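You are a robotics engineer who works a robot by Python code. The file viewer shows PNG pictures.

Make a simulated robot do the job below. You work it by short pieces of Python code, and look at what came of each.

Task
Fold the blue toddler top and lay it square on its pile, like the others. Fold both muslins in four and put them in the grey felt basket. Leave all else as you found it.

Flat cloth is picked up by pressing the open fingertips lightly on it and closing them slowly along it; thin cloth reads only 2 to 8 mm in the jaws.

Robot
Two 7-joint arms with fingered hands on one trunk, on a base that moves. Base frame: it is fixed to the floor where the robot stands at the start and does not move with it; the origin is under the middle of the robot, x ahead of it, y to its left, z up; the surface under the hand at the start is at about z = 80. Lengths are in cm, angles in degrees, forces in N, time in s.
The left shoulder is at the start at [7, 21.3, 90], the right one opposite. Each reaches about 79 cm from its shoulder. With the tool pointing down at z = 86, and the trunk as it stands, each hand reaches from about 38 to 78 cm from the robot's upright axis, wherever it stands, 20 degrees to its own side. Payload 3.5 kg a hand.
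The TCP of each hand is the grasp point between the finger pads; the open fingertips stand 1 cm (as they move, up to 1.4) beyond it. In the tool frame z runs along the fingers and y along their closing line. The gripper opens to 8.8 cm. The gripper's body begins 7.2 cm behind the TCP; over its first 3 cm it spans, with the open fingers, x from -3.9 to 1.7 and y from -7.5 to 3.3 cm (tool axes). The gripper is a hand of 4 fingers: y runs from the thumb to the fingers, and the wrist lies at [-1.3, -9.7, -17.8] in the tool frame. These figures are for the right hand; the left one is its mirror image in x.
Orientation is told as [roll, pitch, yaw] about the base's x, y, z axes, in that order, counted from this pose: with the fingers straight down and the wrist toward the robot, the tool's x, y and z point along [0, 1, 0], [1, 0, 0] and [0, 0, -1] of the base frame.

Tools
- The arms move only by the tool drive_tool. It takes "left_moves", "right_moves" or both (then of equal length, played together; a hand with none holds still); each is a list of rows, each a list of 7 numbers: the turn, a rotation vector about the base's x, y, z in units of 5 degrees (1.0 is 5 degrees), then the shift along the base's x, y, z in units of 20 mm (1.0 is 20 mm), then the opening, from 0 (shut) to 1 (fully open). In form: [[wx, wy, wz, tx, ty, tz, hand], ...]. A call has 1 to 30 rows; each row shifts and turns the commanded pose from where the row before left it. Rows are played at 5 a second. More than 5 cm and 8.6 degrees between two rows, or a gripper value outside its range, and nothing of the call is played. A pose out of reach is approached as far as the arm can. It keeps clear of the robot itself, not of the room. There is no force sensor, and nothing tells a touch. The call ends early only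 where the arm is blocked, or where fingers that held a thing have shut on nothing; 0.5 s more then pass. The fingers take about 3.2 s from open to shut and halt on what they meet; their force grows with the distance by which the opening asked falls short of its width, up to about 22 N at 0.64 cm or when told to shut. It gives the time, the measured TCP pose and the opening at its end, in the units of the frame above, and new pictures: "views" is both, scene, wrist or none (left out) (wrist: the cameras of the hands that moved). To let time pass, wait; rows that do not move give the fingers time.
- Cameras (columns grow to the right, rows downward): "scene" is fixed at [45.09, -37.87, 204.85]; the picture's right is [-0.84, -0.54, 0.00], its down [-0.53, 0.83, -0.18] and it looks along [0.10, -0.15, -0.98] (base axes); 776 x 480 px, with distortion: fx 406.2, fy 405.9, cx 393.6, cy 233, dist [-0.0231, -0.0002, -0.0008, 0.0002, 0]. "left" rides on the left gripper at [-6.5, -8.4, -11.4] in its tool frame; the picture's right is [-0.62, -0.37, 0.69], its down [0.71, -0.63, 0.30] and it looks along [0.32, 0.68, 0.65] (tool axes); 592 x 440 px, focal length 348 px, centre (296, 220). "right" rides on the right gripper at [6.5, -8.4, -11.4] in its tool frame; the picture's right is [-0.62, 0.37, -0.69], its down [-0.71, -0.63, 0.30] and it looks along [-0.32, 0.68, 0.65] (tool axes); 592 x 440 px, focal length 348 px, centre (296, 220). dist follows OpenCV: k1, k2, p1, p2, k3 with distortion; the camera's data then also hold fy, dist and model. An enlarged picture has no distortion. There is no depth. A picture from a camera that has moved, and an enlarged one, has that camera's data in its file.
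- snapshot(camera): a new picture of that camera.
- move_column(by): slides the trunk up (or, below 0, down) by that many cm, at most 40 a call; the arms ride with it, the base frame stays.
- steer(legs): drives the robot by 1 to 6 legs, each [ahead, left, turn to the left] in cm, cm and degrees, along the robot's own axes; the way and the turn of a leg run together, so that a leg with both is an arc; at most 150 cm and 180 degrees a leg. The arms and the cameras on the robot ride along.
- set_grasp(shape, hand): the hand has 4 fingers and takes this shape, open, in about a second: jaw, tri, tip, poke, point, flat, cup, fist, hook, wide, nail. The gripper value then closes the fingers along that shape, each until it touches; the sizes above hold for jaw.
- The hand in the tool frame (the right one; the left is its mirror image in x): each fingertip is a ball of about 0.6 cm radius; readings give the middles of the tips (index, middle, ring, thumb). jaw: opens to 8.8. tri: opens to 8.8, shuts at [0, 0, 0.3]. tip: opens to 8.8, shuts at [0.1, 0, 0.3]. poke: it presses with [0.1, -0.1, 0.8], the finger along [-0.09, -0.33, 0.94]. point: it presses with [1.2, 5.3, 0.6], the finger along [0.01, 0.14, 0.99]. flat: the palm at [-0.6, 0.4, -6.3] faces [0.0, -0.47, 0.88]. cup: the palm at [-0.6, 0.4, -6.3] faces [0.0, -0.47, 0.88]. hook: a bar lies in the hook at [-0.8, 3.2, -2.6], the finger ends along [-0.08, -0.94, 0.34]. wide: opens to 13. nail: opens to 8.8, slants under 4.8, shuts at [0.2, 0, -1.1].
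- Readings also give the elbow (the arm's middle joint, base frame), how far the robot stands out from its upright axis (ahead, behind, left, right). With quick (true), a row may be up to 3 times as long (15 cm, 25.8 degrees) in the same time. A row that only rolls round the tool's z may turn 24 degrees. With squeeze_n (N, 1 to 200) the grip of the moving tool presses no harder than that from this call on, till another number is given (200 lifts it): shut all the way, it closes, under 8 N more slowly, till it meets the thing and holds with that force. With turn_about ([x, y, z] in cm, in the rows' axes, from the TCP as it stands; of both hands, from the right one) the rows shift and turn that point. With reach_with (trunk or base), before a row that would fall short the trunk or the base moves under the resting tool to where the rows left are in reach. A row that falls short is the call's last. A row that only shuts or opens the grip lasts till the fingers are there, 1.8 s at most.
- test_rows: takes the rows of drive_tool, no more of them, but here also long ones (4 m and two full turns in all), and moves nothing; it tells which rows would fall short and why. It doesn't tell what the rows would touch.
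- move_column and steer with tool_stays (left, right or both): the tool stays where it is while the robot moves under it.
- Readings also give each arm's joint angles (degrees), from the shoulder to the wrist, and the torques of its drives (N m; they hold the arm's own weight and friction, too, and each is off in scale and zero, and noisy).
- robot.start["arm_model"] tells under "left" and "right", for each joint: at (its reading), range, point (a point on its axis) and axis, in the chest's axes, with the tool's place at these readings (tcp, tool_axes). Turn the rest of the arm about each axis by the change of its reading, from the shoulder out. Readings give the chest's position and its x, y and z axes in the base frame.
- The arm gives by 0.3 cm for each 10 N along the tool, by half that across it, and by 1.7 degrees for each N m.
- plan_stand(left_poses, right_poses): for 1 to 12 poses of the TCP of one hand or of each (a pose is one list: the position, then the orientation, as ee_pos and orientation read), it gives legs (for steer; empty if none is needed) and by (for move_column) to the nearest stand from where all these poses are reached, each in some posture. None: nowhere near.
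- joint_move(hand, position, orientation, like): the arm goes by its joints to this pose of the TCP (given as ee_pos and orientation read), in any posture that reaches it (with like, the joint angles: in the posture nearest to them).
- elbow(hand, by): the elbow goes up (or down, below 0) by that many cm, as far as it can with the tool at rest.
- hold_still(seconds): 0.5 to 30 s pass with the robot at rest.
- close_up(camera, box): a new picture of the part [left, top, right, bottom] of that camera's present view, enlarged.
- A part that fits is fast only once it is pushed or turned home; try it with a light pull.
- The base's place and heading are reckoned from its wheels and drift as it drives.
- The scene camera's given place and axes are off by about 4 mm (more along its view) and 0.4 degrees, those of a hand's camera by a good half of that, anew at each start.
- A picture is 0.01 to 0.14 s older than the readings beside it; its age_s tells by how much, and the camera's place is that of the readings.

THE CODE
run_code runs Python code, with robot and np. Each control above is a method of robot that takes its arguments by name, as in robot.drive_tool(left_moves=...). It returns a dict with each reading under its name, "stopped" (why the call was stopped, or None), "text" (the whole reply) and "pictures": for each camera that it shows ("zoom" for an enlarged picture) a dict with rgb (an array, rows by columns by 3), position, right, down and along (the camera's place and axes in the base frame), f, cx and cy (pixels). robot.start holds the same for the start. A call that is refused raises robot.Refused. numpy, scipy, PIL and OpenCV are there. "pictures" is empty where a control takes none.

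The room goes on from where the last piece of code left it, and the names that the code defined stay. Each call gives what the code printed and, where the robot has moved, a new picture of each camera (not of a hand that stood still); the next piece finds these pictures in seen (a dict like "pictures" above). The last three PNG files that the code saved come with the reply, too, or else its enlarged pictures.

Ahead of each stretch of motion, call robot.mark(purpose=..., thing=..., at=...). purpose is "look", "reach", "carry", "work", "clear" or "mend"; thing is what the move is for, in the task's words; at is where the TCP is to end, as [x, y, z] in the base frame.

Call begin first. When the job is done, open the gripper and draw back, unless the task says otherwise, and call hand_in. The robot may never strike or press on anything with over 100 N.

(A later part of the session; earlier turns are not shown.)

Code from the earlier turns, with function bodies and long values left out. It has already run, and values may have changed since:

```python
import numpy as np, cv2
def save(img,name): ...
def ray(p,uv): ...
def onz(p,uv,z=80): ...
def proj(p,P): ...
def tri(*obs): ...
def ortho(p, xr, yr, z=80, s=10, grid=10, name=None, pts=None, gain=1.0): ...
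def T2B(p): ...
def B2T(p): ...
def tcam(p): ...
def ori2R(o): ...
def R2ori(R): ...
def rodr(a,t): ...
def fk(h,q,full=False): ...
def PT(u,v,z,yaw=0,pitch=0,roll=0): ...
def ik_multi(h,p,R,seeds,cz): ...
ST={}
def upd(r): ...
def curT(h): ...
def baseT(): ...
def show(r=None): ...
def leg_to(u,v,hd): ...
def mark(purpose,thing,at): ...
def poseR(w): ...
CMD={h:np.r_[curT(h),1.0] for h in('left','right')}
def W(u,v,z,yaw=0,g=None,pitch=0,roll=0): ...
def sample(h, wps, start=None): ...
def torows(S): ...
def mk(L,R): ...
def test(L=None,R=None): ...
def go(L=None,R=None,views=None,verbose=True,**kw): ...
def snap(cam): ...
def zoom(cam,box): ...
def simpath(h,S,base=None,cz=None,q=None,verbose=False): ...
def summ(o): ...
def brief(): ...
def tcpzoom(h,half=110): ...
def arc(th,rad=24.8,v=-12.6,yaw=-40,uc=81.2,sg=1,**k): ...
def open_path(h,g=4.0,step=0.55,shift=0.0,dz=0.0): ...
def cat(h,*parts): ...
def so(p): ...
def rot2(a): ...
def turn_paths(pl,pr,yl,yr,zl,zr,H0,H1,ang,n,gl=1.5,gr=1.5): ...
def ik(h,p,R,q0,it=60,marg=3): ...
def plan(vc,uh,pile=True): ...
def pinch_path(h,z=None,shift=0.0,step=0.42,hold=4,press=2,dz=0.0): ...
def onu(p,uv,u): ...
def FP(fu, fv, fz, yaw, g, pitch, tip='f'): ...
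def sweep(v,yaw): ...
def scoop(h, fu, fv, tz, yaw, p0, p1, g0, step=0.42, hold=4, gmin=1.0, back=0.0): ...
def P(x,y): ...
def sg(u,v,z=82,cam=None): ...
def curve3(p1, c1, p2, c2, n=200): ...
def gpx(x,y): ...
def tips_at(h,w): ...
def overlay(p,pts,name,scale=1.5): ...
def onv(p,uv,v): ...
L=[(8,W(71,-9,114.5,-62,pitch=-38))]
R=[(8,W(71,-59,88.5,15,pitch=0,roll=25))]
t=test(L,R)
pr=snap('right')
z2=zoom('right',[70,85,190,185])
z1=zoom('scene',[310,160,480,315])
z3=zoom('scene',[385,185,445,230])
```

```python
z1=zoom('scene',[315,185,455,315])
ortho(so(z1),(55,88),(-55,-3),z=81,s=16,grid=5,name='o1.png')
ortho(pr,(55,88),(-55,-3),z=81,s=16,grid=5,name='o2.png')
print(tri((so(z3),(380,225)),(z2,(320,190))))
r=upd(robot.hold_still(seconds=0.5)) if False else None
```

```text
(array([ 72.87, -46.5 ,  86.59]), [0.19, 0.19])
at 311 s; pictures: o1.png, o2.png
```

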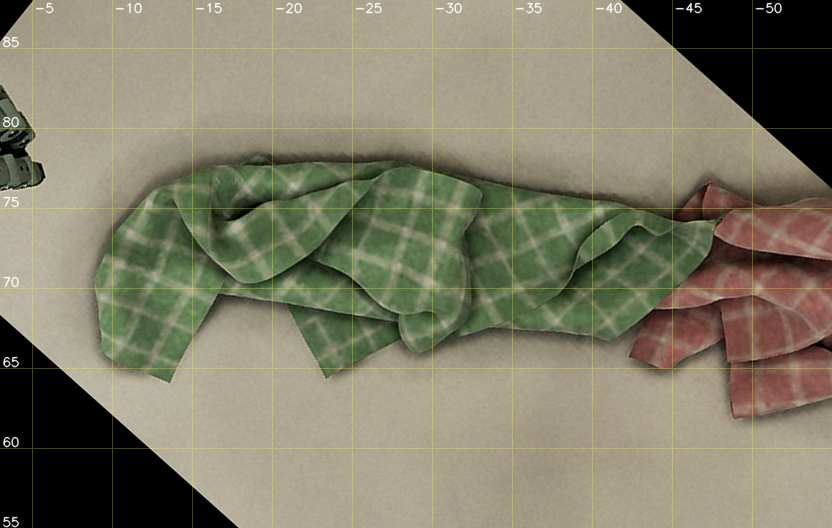

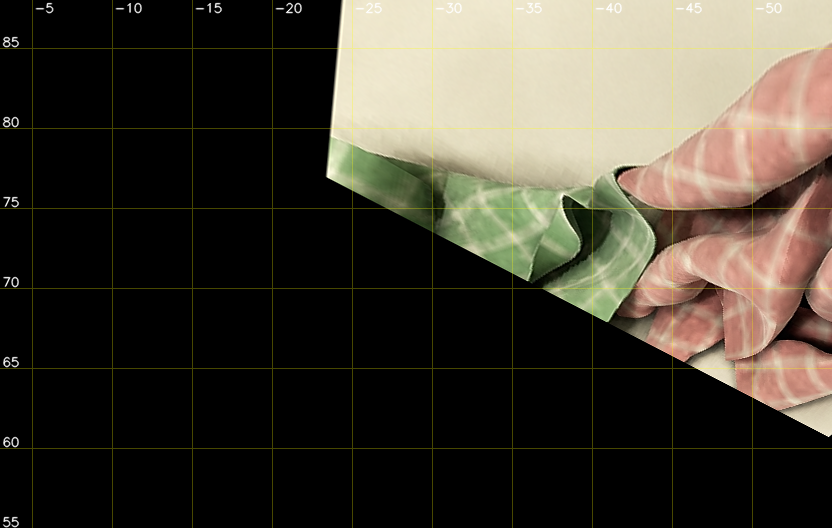

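```python
L=[(10,W(70.5,-32,92,-18,g=8.8,pitch=-5))]
t=test(L,None); print('short' in t['text'])
if 'short' not in t['text']:
    mark('mend','green muslin, caught on the red one',[71.5,-36.5,81]); go(L,None)
ps=snap('scene'); pl=snap('left'); pr=snap('right')
ortho(pl,(58,88),(-55,-20),z=81,s=16,grid=5,name='o2.png')
```

```text
left_moves 10 max step cm 4.8 deg 8.1
every row is in reach
left fingertips at the last pose, as now bent (base frame): [[58.9, -50.5, 91.7], [59.8, -49.2, 91.8], [60.8, -48.1, 92.0], [59.5, -50.0, 92.4]]
False
t 314.4 base [ 19.6 -29.9   0.3] chest z 124.76
  left [ 70.29 -32.04  92.03 -17.8   -5.2   -0.1 ] gap 8.2 q [74.7, 18.2, 89.0, 99.3, 57.5, 50.6, -43.9] tau [14.36, 0.56, 5.64, 0.47, -0.45, 0.57, 0.09] elb [ 55.  -2. 117.]
     tips [[-0.48, 4.74, 0.33], [0.96, 4.88, 0.33], [2.31, 5.0, -0.06], [0.01, -5.07, 0.12]]
  right [ 70.91 -58.97  88.56  15.2   -0.1   24.9 ] gap 0.0 q [90.1, 64.3, 52.9, 89.6, 10.7, -12.9, -66.1] tau [13.9, 0.24, 4.88, -0.18, -0.99, -0.11, 0.01] elb [ 42. -77. 123.]
     tips [[0.33, 1.54, 0.43], [-0.94, -0.11, 0.05], [-2.36, 0.01, 0.03], [0.99, 0.87, -0.27]]
  err left [-0.21 -0.04  0.03  0.2  -0.2  -0.1 ]
at 314 s; pictures: scene, left, o2.png
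```

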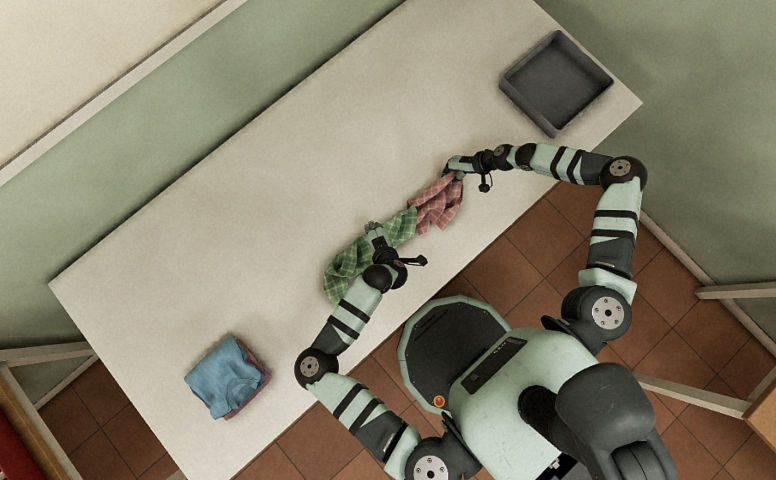

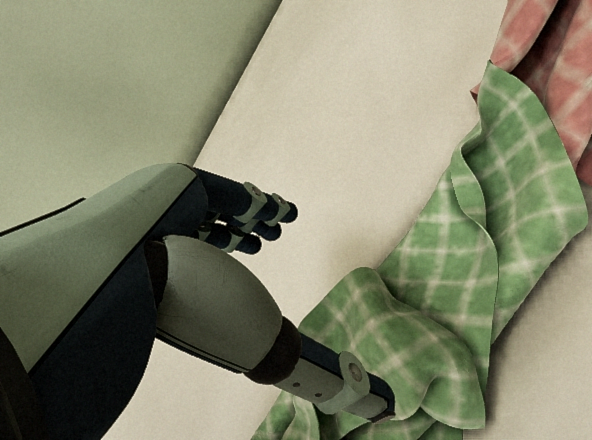

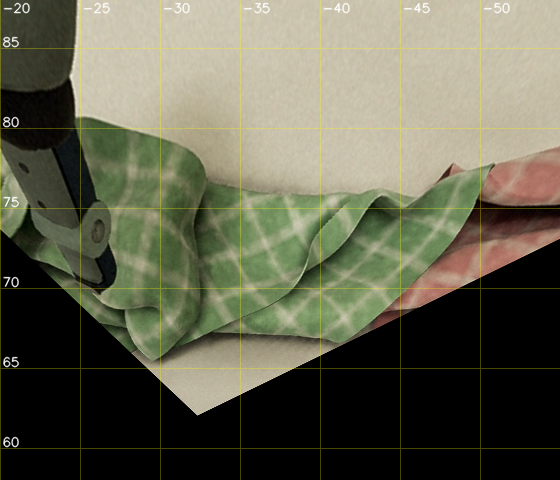

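```python
S=cat('left',[(4,W(71.5,-37.5,84,-10,g=8.8)),(3,W(71.5,-37.5,80.95,-10,g=8.8))],lambda:pinch_path('left',step=0.6,hold=3),[(5,W(71.5,-36.5,87,-10))])
t=test(S[:31],None); print('short' in t['text'],len(S))
if 'short' not in t['text']:
    mark('mend','green muslin, caught on the red one',[71.5,-37.5,81]); go(S,None,squeeze_n=22)
ps=snap('scene'); pl=snap('left'); pr=snap('right')
save(pr['rgb'],'r.png')
```

```text
left_moves 30 max step cm 3.3 deg 3.2
every row is in reach
left fingertips at the last pose, as now bent (base frame): [[62.9, -56.9, 86.7], [63.7, -55.6, 86.6], [64.3, -54.4, 87.0], [54.3, -52.2, 86.9]]
False 31
t 323.2 base [ 19.6 -29.9   0.3] chest z 124.7
  left [ 71.31 -36.56  87.02  -9.9   -0.1    0.1 ] gap 0.62 q [70.0, 4.0, 89.0, 78.3, 58.1, 50.5, -41.8] tau [14.9, -1.32, 5.36, 0.78, -0.26, 0.72, 0.13] elb [ 55.  -9. 115.]
     tips [[-0.75, 0.83, 0.3], [0.88, 0.69, 0.14], [2.22, 0.56, 0.08], [-0.26, 0.22, -0.12]]
  right [ 70.93 -58.99  88.56  15.1   -0.1   24.9 ] gap 0.0 q [90.2, 64.4, 52.9, 89.8, 10.8, -12.8, -66.1] tau [13.65, 0.33, 4.9, -0.09, -0.99, -0.07, 0.01] elb [ 42. -77. 123.]
     tips [[0.33, 1.54, 0.43], [-0.94, -0.11, 0.05], [-2.36, 0.01, 0.03], [0.99, 0.87, -0.27]]
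  err left [-0.19 -0.06  0.02  0.1  -0.1   0.1 ]
at 323 s; pictures: scene, left, r.png
```

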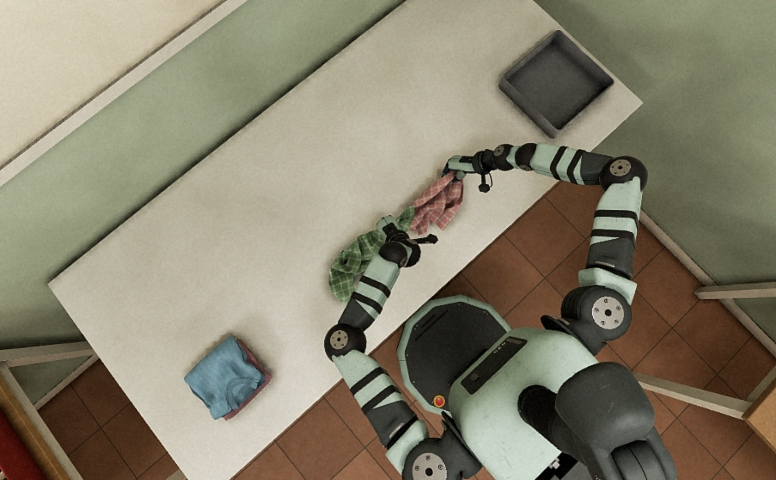

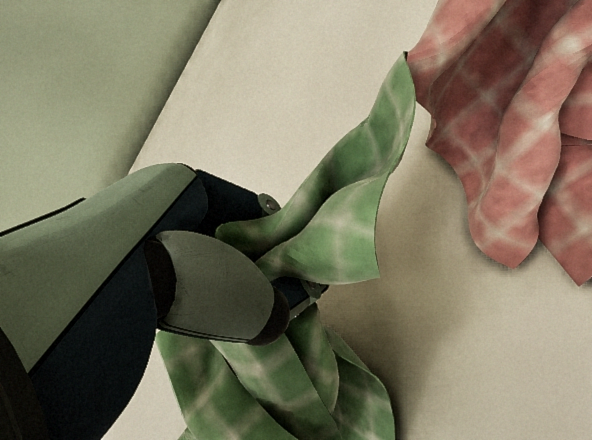

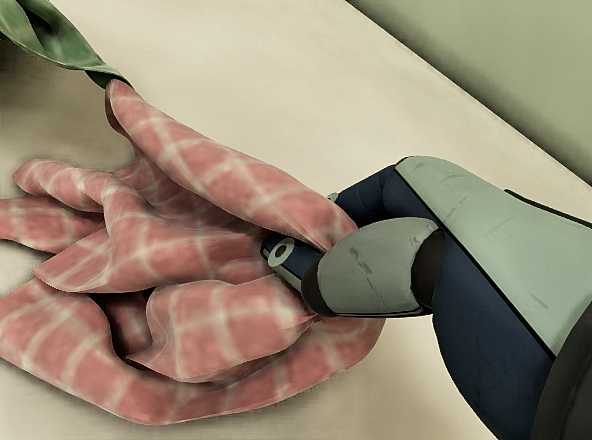

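```python
L=[(6,W(71.5,-32,87.5,-10))]
mark('mend','green muslin, caught on the red one',L[-1][1][:3]); go(L,None)
ps=snap('scene'); pl=snap('left'); pr=snap('right')
save(pr['rgb'],'r.png')
```

```text
t 324.7 base [ 19.6 -29.9   0.3] chest z 124.84
  left [ 71.27 -32.01  87.51  -9.9   -0.1    0.1 ] gap 0.38 q [70.1, 12.7, 89.5, 86.8, 58.4, 50.5, -42.1] tau [14.86, 0.06, 5.29, 0.21, -0.02, 0.63, 0.1] elb [ 54.  -5. 115.]
     tips [[-0.99, 0.8, 0.3], [0.87, 0.66, 0.28], [2.3, 0.34, -0.02], [-0.29, 0.22, -0.12]]
  right [ 70.91 -58.92  88.55  15.2   -0.1   24.9 ] gap 0.0 q [89.9, 64.2, 52.9, 89.6, 10.5, -12.8, -66.2] tau [14.3, 0.71, 4.76, -0.74, -0.85, 0.1, -0.01] elb [ 42. -77. 123.]
     tips [[0.33, 1.54, 0.43], [-0.94, -0.11, 0.05], [-2.28, -0.1, -0.01], [0.99, 0.87, -0.27]]
  err left [-0.23 -0.01  0.01  0.1  -0.1   0.1 ]
at 325 s; pictures: scene, left, r.png
```

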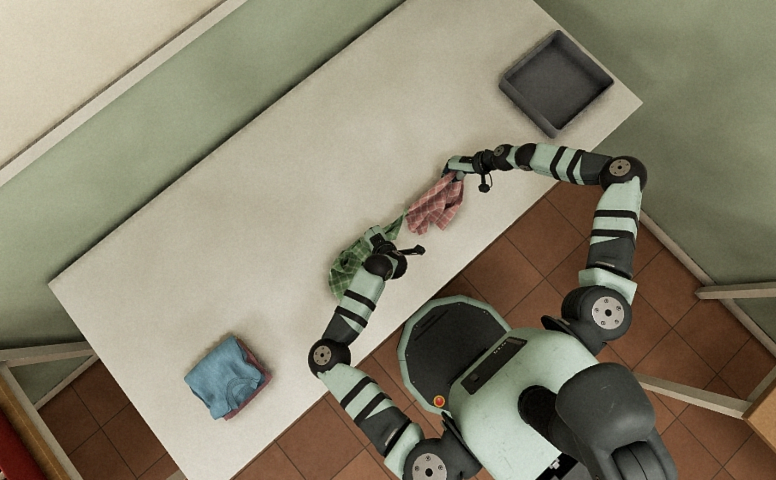

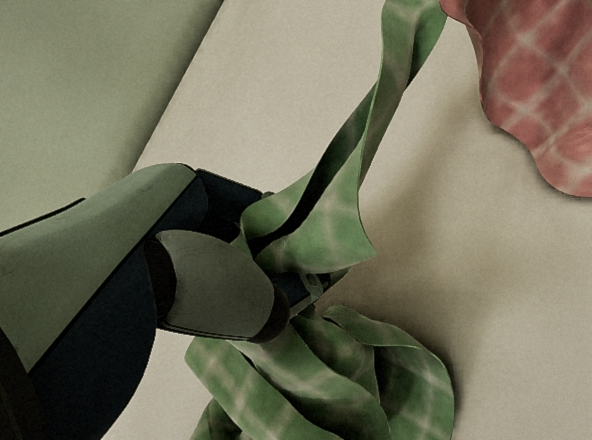

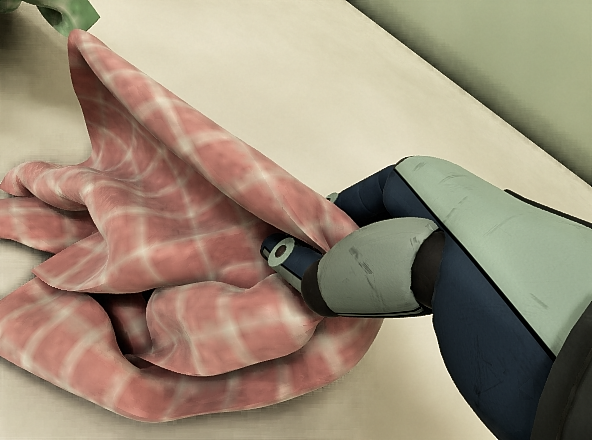

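```python
z2=zoom('right',[20,0,140,90]); save(z2['rgb'],'z2.png')
z3=zoom('scene',[380,195,430,235]); save(z3['rgb'],'z3.png')
z1=zoom('left',[360,0,500,110]); save(z1['rgb'],'z1.png')
```

```text
at 325 s; pictures: z2.png, z3.png, z1.png
```

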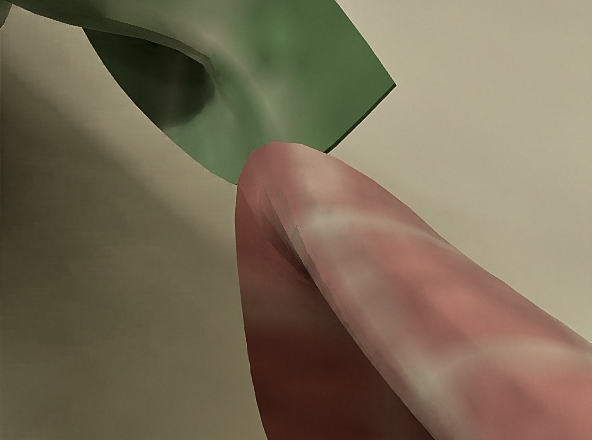

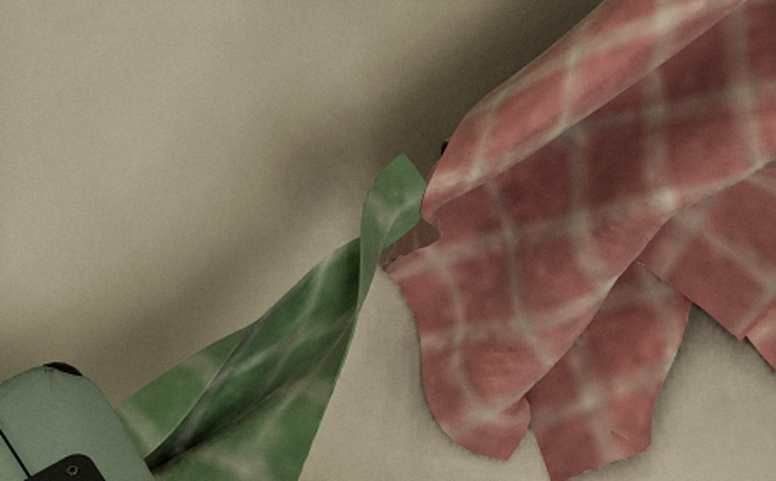

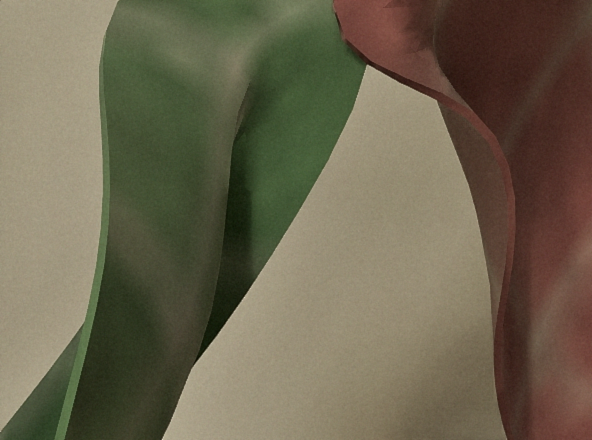

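```python
L=[(6,W(71.5,-29.3,87.5,-10))]
mark('mend','green muslin, caught on the red one',L[-1][1][:3]); go(L,None)
ps=snap('scene'); pl=snap('left'); pr=snap('right')
z3=zoom('scene',[370,195,435,245]); save(z3['rgb'],'z3.png')
z2=zoom('right',[0,0,140,90]); save(z2['rgb'],'z2.png')
```

```text
t 326.4 base [ 19.6 -29.9   0.3] chest z 124.84
  left [ 71.27 -29.54  87.52 -10.    -0.2   -0.  ] gap 0.35 q [70.7, 17.4, 88.4, 90.8, 56.9, 49.5, -42.8] tau [14.68, 2.96, 4.19, -1.1, 0.66, 1.13, -0.02] elb [ 54.  -2. 115.]
     tips [[-1.18, 0.81, 0.29], [0.87, 0.66, 0.28], [2.3, 0.34, -0.02], [-0.29, 0.22, -0.12]]
  right [ 70.89 -58.74  88.58  15.4   -0.1   24.9 ] gap 0.0 q [90.0, 64.1, 52.9, 89.7, 10.6, -12.8, -66.2] tau [14.22, 1.87, 4.29, -2.63, -0.54, 0.81, -0.08] elb [ 42. -77. 123.]
     tips [[0.33, 1.54, 0.43], [-0.94, -0.11, 0.05], [-2.28, -0.1, -0.01], [0.99, 0.87, -0.27]]
  err left [-0.23 -0.24  0.02  0.   -0.2  -0.  ]
at 327 s; pictures: scene, left, z3.png, z2.png
```

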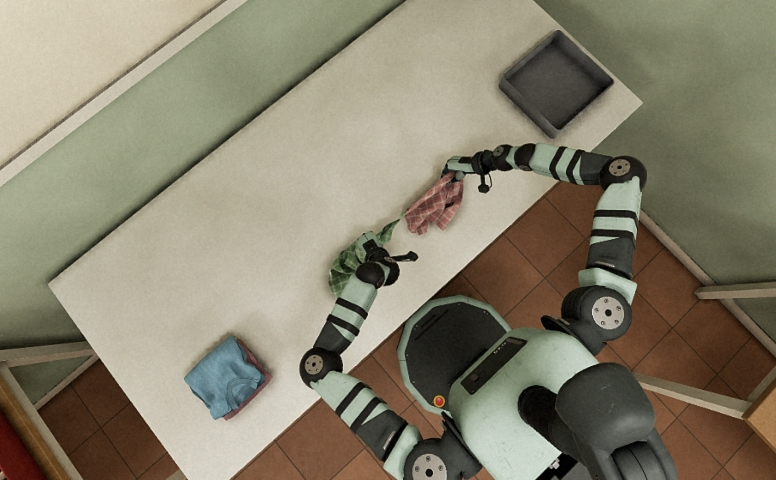

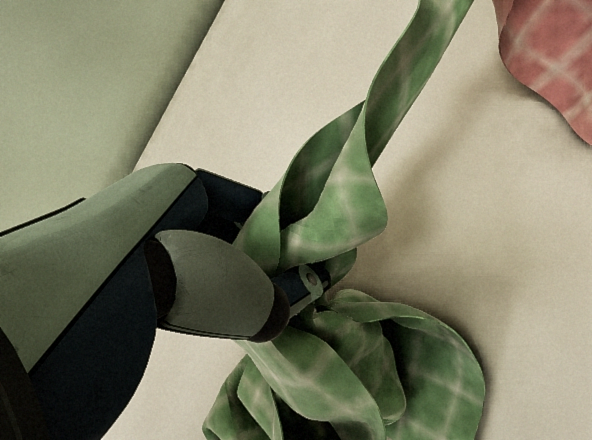

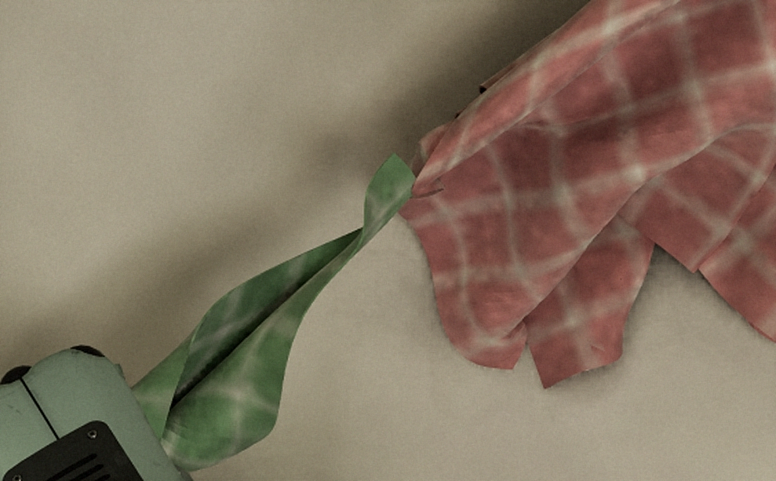

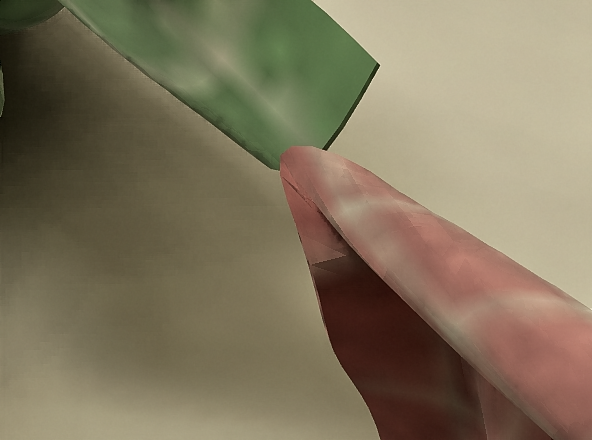

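```python
L=[(8,W(71.5,-25.3,87.5,-10))]
mark('mend','green muslin, caught on the red one',L[-1][1][:3]); go(L,None)
ps=snap('scene'); pl=snap('left'); pr=snap('right')
z3=zoom('scene',[360,185,445,255]); save(z3['rgb'],'z3.png')
save(pr['rgb'],'r.png')
```

```text
t 328.9 base [ 19.6 -29.9   0.3] chest z 124.8
  left [ 71.14 -26.15  87.74 -10.5   -0.2   -0.5 ] gap 0.35 q [71.2, 24.5, 87.8, 96.3, 54.1, 48.0, -45.5] tau [14.34, 9.69, 2.02, -4.21, 2.72, 2.71, -0.31] elb [ 53.   1. 116.]
     tips [[-0.42, 1.19, 0.44], [0.91, 0.34, 0.13], [2.3, 0.34, -0.02], [-0.76, 0.34, -0.23]]
  right [ 70.83 -58.09  88.58  16.2   -0.2   25.2 ] gap 0.0 q [90.0, 63.7, 52.9, 90.1, 10.5, -12.9, -66.2] tau [14.31, 6.46, 2.81, -8.39, 0.56, 2.66, -0.26] elb [ 42. -77. 123.]
     tips [[0.44, 1.44, 0.58], [-0.92, -0.05, -0.16], [-2.28, -0.1, -0.01], [1.08, 0.9, -0.33]]
  err left [-0.36 -0.85  0.24 -0.5  -0.2  -0.5 ]
at 329 s; pictures: scene, right, left, z3.png, r.png
```

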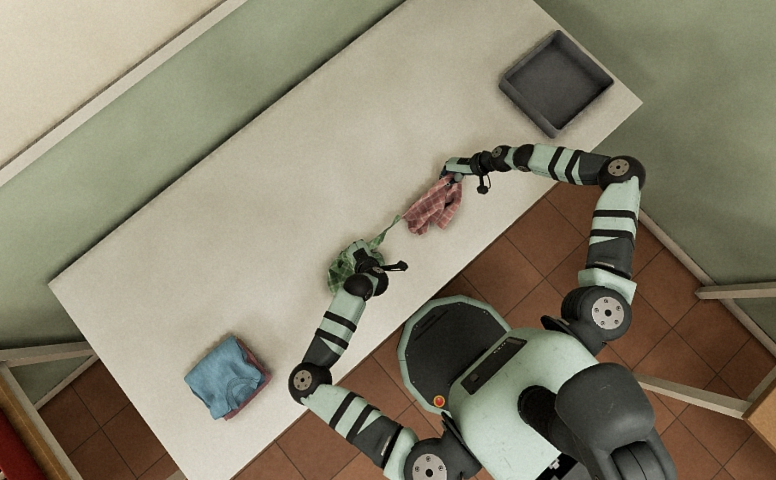

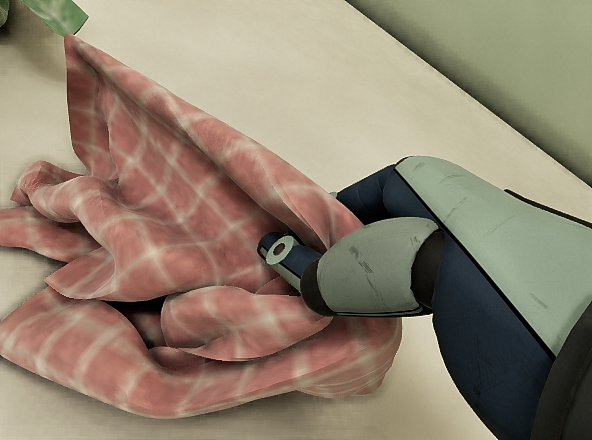

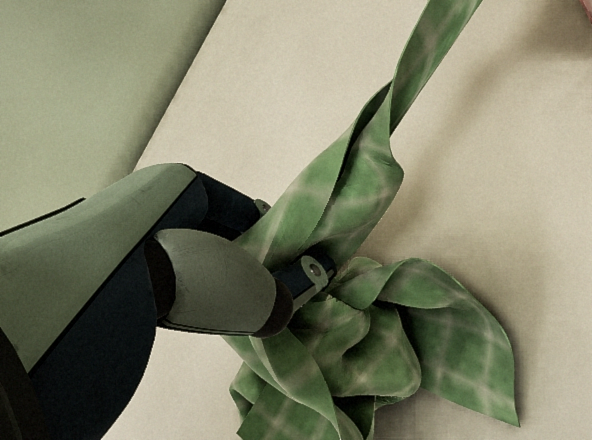

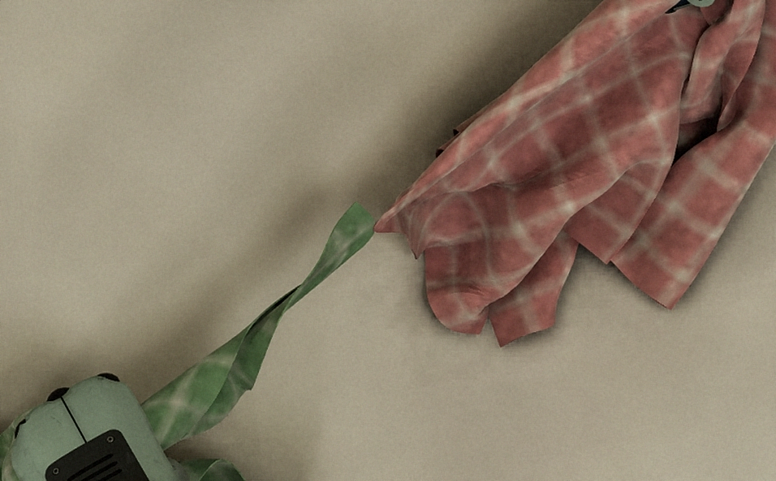

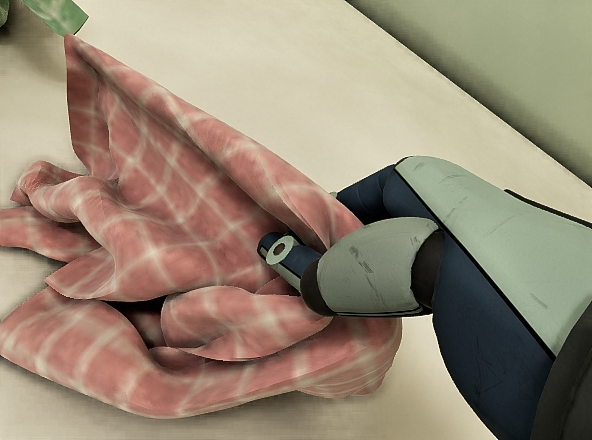

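```python
z2=zoom('right',[30,5,110,70]); save(z2['rgb'],'z2.png')
z3=zoom('scene',[385,203,420,231]); save(z3['rgb'],'z3.png')
```

```text
at 329 s; pictures: z2.png, z3.png
```

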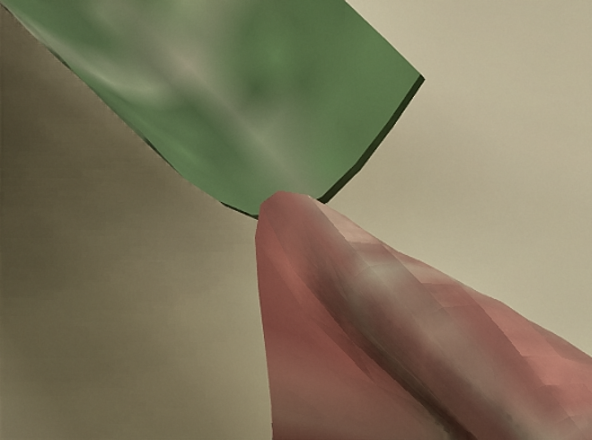

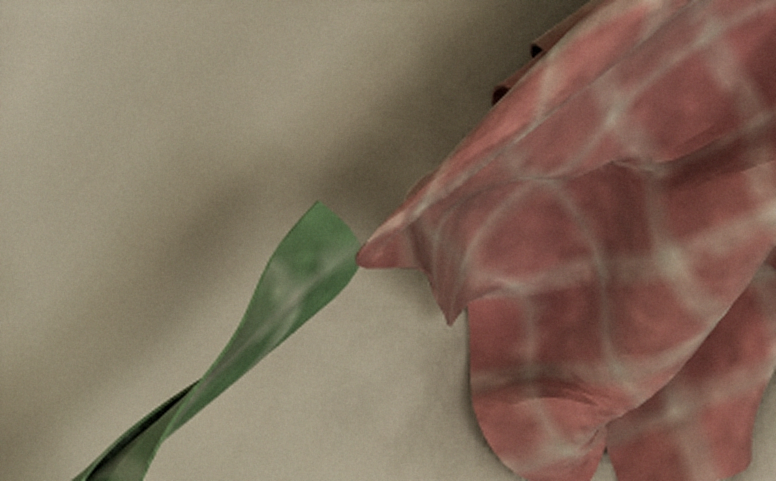

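```python
L=[(10,W(71.5,-20.3,87.5,-10))]
mark('mend','green muslin, caught on the red one',L[-1][1][:3]); go(L,None)
ps=snap('scene'); pl=snap('left'); pr=snap('right')
z3=zoom('scene',[320,160,480,300]); save(z3['rgb'],'z3.png')
save(pr['rgb'],'r.png')
```

```text
t 331.3 base [ 19.6 -29.9   0.3] chest z 124.82
  left [ 71.13 -21.24  87.66 -10.7   -0.2   -0.5 ] gap 0.12 q [71.2, 33.8, 86.8, 101.0, 49.0, 45.5, -51.4] tau [13.99, 10.34, 2.52, -5.53, 2.48, 3.07, -0.22] elb [ 51.   5. 116.]
     tips [[-0.27, 0.68, 0.33], [0.92, -0.04, -0.09], [2.3, 0.34, -0.02], [-1.59, 1.01, -0.57]]
  right [ 70.84 -58.09  88.6   16.2   -0.2   25.2 ] gap 0.0 q [89.9, 63.6, 53.0, 90.0, 10.4, -13.0, -66.2] tau [13.89, 6.24, 2.65, -8.34, 0.64, 2.64, -0.27] elb [ 42. -77. 123.]
     tips [[0.44, 1.44, 0.58], [-0.97, -0.25, -0.12], [-2.28, -0.1, -0.01], [1.04, 0.78, -0.32]]
  err left [-0.37 -0.94  0.16 -0.7  -0.2  -0.5 ]
at 332 s; pictures: scene, left, z3.png, r.png
```

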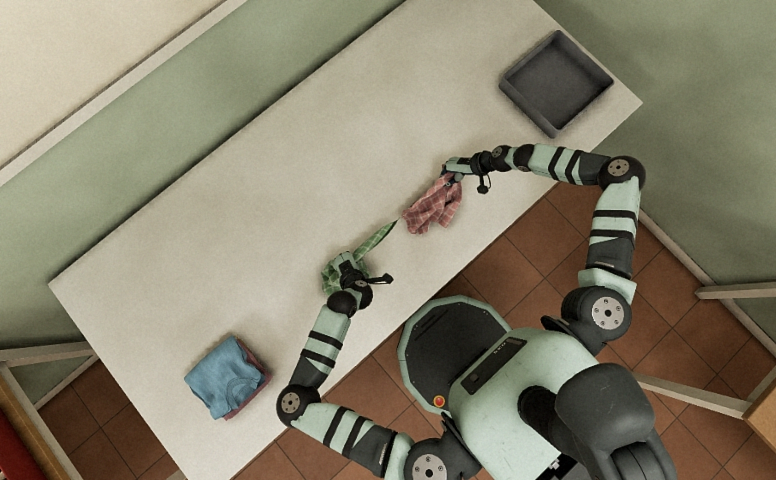

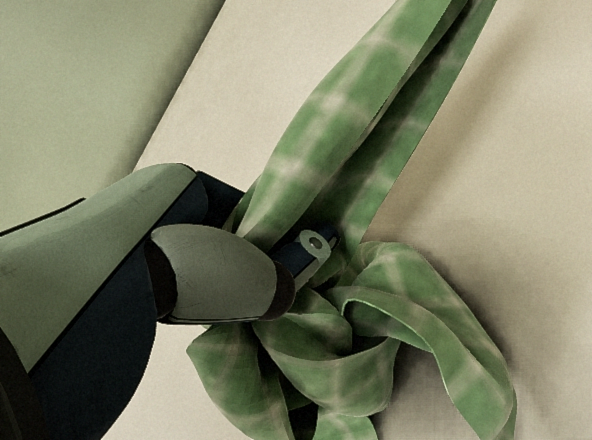

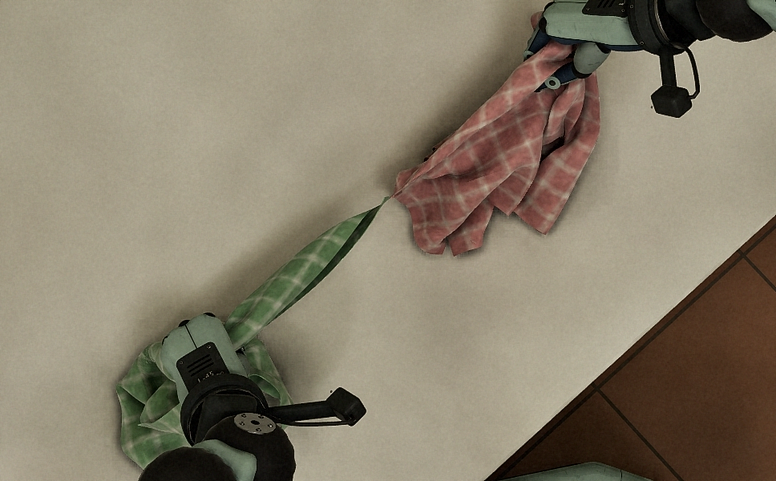

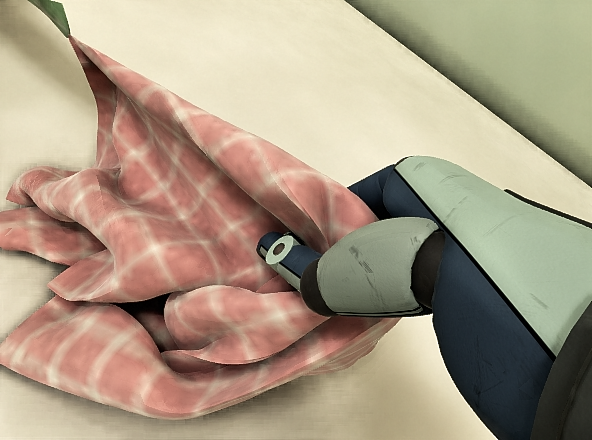

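```python
S=cat('left',[(5,W(71.5,-28,83.5,-10))],lambda:open_path('left',g=5.5,step=0.6),[(3,W(71.5,-29.5,89,-12,g=5.5)),(4,W(71.5,-38,93,-15,g=5.5))])
t=test(S[:31],None); print('short' in t['text'],len(S))
if 'short' not in t['text']:
    mark('mend','green muslin, caught on the red one',[71.5,-38,93]); go(S,None)
ps=snap('scene'); pl=snap('left'); pr=snap('right')
save(pr['rgb'],'r.png')
```

```text
left_moves 21 max step cm 3.2 deg 1.0
every row is in reach
left fingertips at the last pose, as now bent (base frame): [[58.5, -56.7, 92.7], [58.8, -55.1, 93.1], [59.8, -54.0, 93.0], [58.4, -57.9, 93.6]]
False 22
t 338.8 base [ 19.6 -29.9   0.3] chest z 124.68
  left [ 71.22 -38.11  92.94 -14.6    0.2    0.  ] gap 5.35 q [75.0, 2.7, 95.3, 81.2, 68.8, 47.1, -39.4] tau [14.76, -0.11, 5.35, 0.57, -0.22, 0.65, 0.16] elb [ 55. -10. 117.]
     tips [[-0.49, 3.34, 0.28], [0.92, 3.33, 0.3], [2.27, 3.39, -0.04], [0.03, -3.44, 0.23]]
  right [ 70.93 -58.96  88.57  15.2   -0.1   24.9 ] gap 0.0 q [90.3, 64.4, 52.9, 89.9, 10.9, -12.8, -66.1] tau [13.76, 0.17, 4.95, -0.47, -1.05, -0.16, 0.01] elb [ 42. -77. 123.]
     tips [[0.38, 1.56, 0.49], [-0.91, -0.16, -0.04], [-2.28, -0.1, -0.01], [0.95, 0.77, -0.3]]
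  err left [-0.28 -0.11 -0.06  0.4   0.2   0.  ]
at 339 s; pictures: scene, right, left, r.png
```

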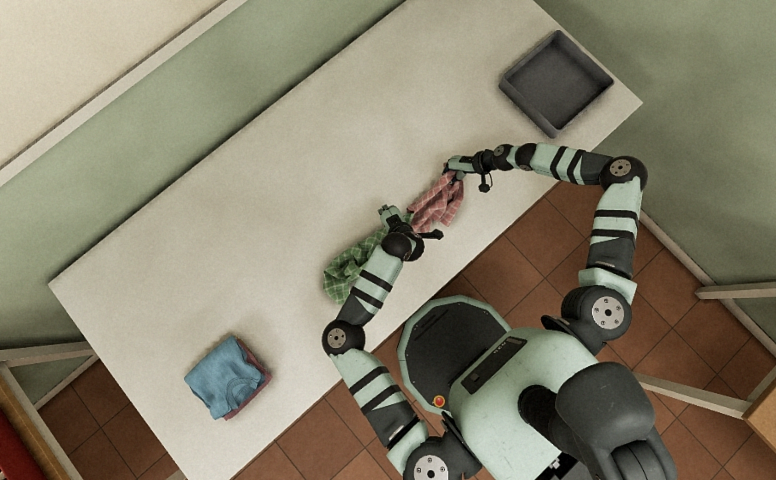

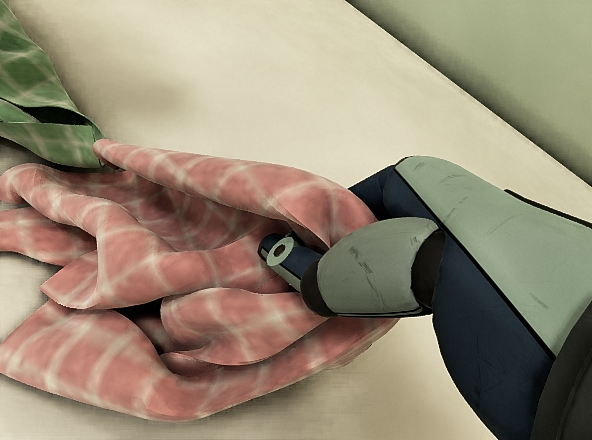

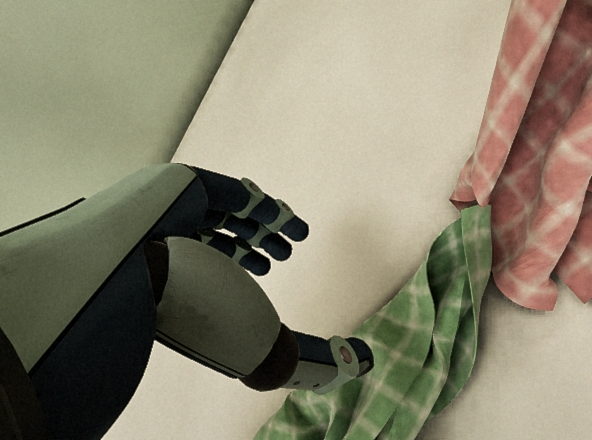

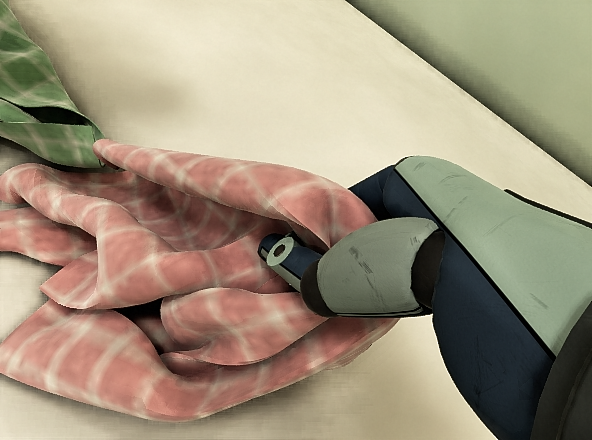

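```python
z1=zoom('left',[435,165,535,240]); save(z1['rgb'],'z1.png')
z2=zoom('right',[50,108,150,183]); save(z2['rgb'],'z2.png')
print(tri((pl,(480,206)),(pr,(96,146))))
```

```text
(array([ 71.18, -45.44,  84.84]), [0.22, 0.22])
at 339 s; pictures: z1.png, z2.png
```

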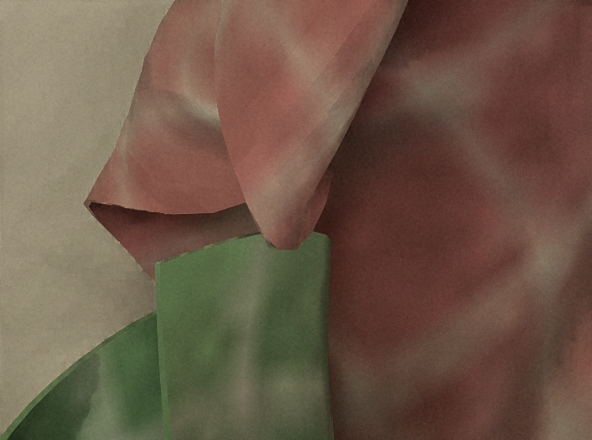

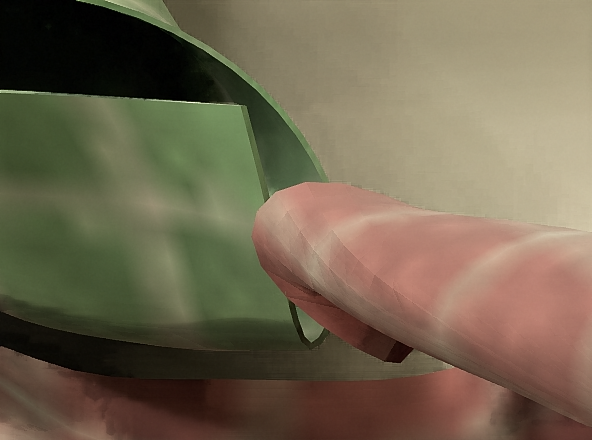

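```python
S=cat('left',[(4,W(71.4,-45.3,89,-10,g=5.0)),(3,W(71.3,-45.5,84.9,-10,g=4.6))],lambda:pinch_path('left',step=0.6,hold=4))
t=test(S[:31],None); print('short' in t['text'],len(S))
if 'short' not in t['text']:
    mark('mend','snag between the muslins',[71.3,-45.5,84.9]); go(S,None,squeeze_n=22)
ps=snap('scene'); pl=snap('left'); pr=snap('right')
z1=tcpzoom('left',70); save(z1['rgb'],'z1.png')
z2=zoom('right',[20,70,190,200]); save(z2['rgb'],'z2.png')
```

```text
left_moves 19 max step cm 2.8 deg 1.7
every row is in reach
left fingertips at the last pose, as now bent (base frame): [[59.0, -64.9, 84.6], [59.5, -63.6, 84.6], [60.2, -62.4, 84.9], [53.1, -61.5, 84.7]]
False 20
t 345.3 base [ 19.6 -29.9   0.3] chest z 124.76
  left [ 71.09 -45.63  84.86 -10.2   -0.1   -0.1 ] gap 0.2 q [68.2, -15.0, 84.8, 54.0, 49.6, 46.4, -47.8] tau [13.9, -2.01, 4.03, 0.23, -0.36, 0.57, 0.11] elb [ 52. -19. 114.]
     tips [[-0.2, -0.19, -0.1], [0.88, 0.52, 0.21], [2.38, 0.37, 0.01], [0.33, 0.91, -0.51]]
  right [ 70.92 -58.98  88.55  15.2   -0.1   24.9 ] gap 0.0 q [90.1, 64.3, 52.9, 89.8, 10.7, -12.7, -66.1] tau [14.0, 0.32, 4.9, -0.26, -0.99, -0.07, 0.01] elb [ 42. -77. 123.]
     tips [[0.38, 1.56, 0.49], [-0.91, -0.16, -0.04], [-2.28, -0.1, -0.01], [0.95, 0.77, -0.3]]
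  err left [-0.21 -0.13 -0.04 -0.2  -0.1  -0.1 ]
at 345 s; pictures: scene, left, z1.png, z2.png
```

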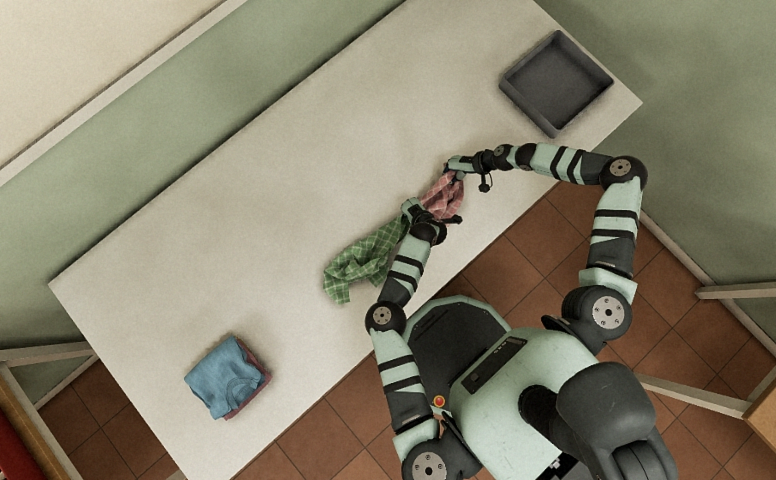

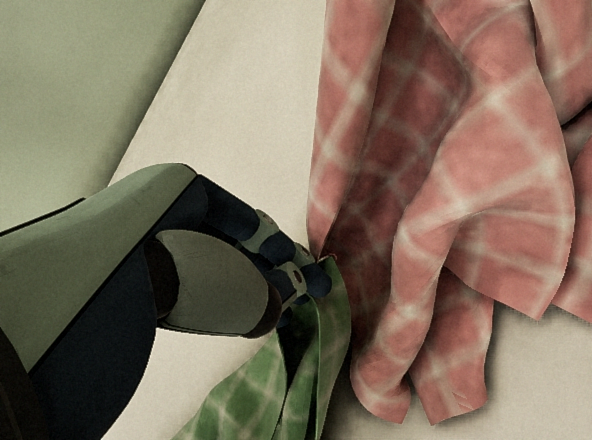

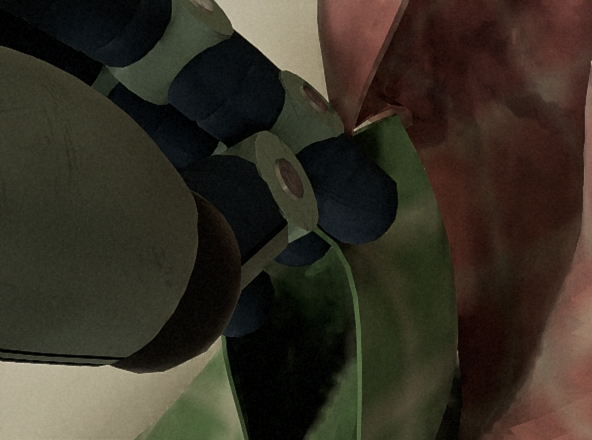

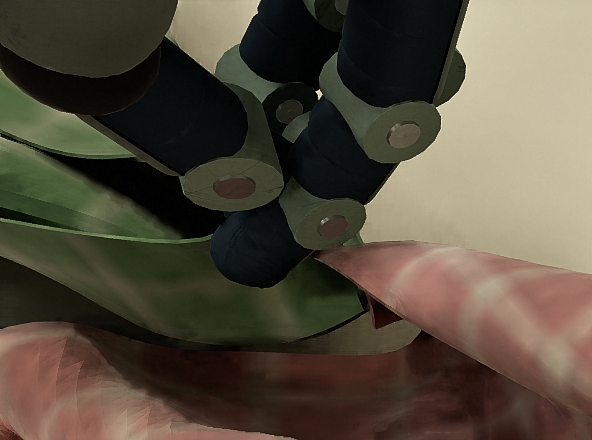

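```python
SL=cat('left',[(7,W(71.3,-36.5,82.0,-10))],lambda:open_path('left',g=4.0,step=0.55),[(4,W(71,-35.5,88,-12,g=4.0))])
SR=cat('right',[(7,W(71,-52,85.2,15,roll=15))])
t=test(SL[:31],SR); print('short' in t['text'],len(SL))
if 'short' not in t['text']:
    mark('mend','snag between the muslins',[71,-35.5,88]); go(SL,SR)
ps=snap('scene'); pl=snap('left'); pr=snap('right')
```

```text
left_moves 18 max step cm 2.1 deg 0.7
right_moves 18 max step cm 1.6 deg 2.1
every row is in reach
left fingertips at the last pose, as now bent (base frame): [[58.2, -53.5, 88.1], [59.4, -52.7, 87.8], [59.8, -51.3, 88.0], [59.6, -53.5, 88.5]]
right fingertips at the last pose, as now bent (base frame): [[55.9, -68.5, 84.9], [54.2, -69.9, 85.1], [54.3, -71.2, 84.7], [55.2, -68.1, 85.9]]
False 19
t 351.7 base [ 19.6 -29.9   0.3] chest z 124.69
  left [ 70.76 -35.55  88.   -11.7   -0.1   -0.1 ] gap 4.0 q [72.7, 6.5, 86.9, 83.3, 59.4, 48.5, -38.8] tau [14.32, -0.84, 5.34, 0.17, -0.28, 0.65, 0.1] elb [ 55.  -8. 116.]
     tips [[-0.47, 2.49, 0.24], [0.96, 2.55, 0.37], [2.29, 2.61, -0.06], [0.03, -2.73, 0.15]]
  right [ 70.93 -51.83  85.26  15.1    0.2   15.1 ] gap 0.0 q [86.3, 54.7, 54.4, 97.3, 12.0, 9.6, -64.9] tau [15.13, 0.99, 4.66, 0.66, -0.96, 0.13, 0.0] elb [ 46. -74. 122.]
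     tips [[0.38, 1.56, 0.49], [-0.91, -0.16, -0.04], [-2.28, -0.1, -0.01], [0.95, 0.77, -0.3]]
  err left [-0.24 -0.05  0.    0.3  -0.1  -0.1 ]
  err right [-0.07  0.17  0.06  0.1   0.2   0.1 ]
at 352 s; pictures: scene, right, left
```

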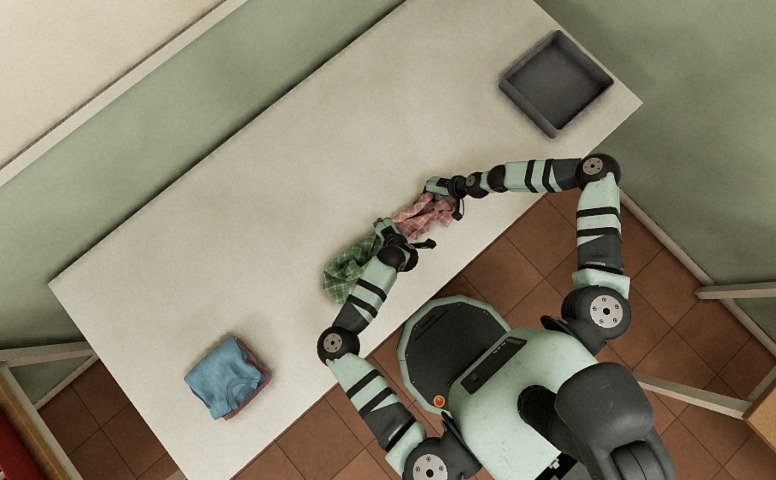

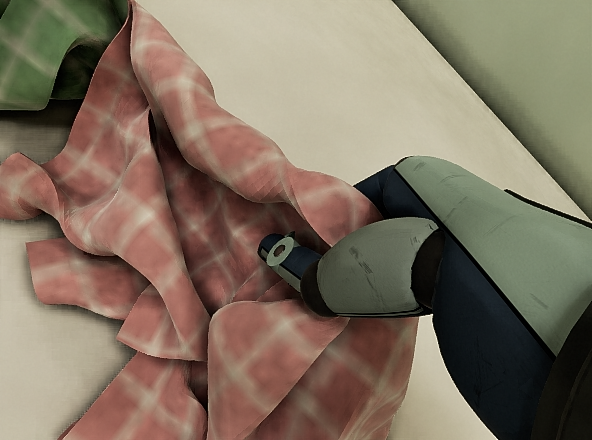

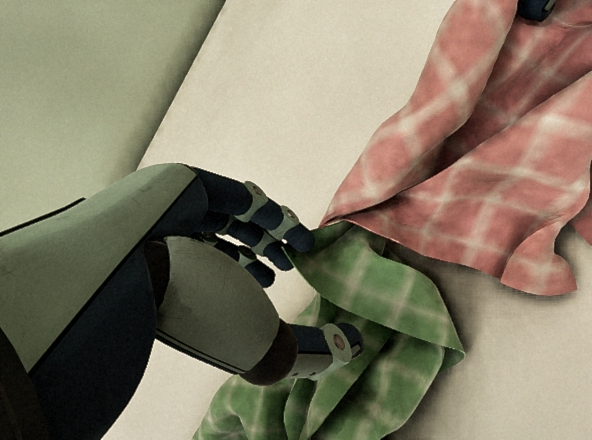

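```python
z1=zoom('left',[250,170,400,290]); save(z1['rgb'],'z1.png')
z2=zoom('right',[60,0,200,105]); save(z2['rgb'],'z2.png')
print(tri((pl,(324,226)),(pr,(130,2))))
```

```text
(array([ 73.12, -37.76,  87.34]), [0.2, 0.2])
at 352 s; pictures: z1.png, z2.png
```

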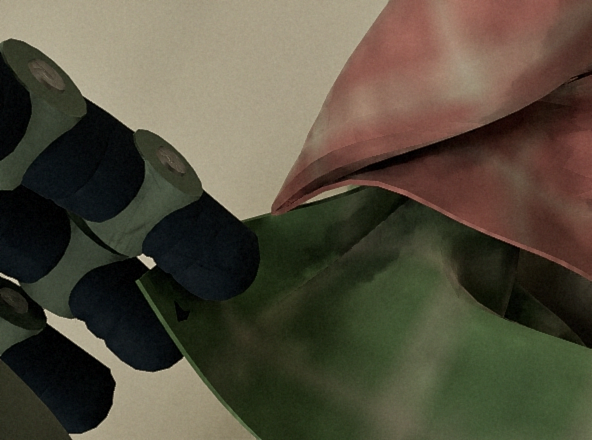

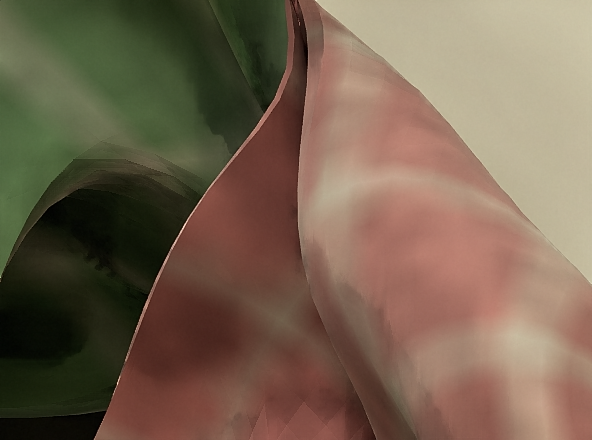

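```python
L=[(5,W(70,-31,91,-12,g=5.5))]
mark('mend','snag between the muslins',L[-1][1][:3]); go(L,None,verbose=False)
pl=snap('left'); save(pl['rgb'],'l0.png')
```

```text
at 353 s; pictures: scene, left, l0.png
```

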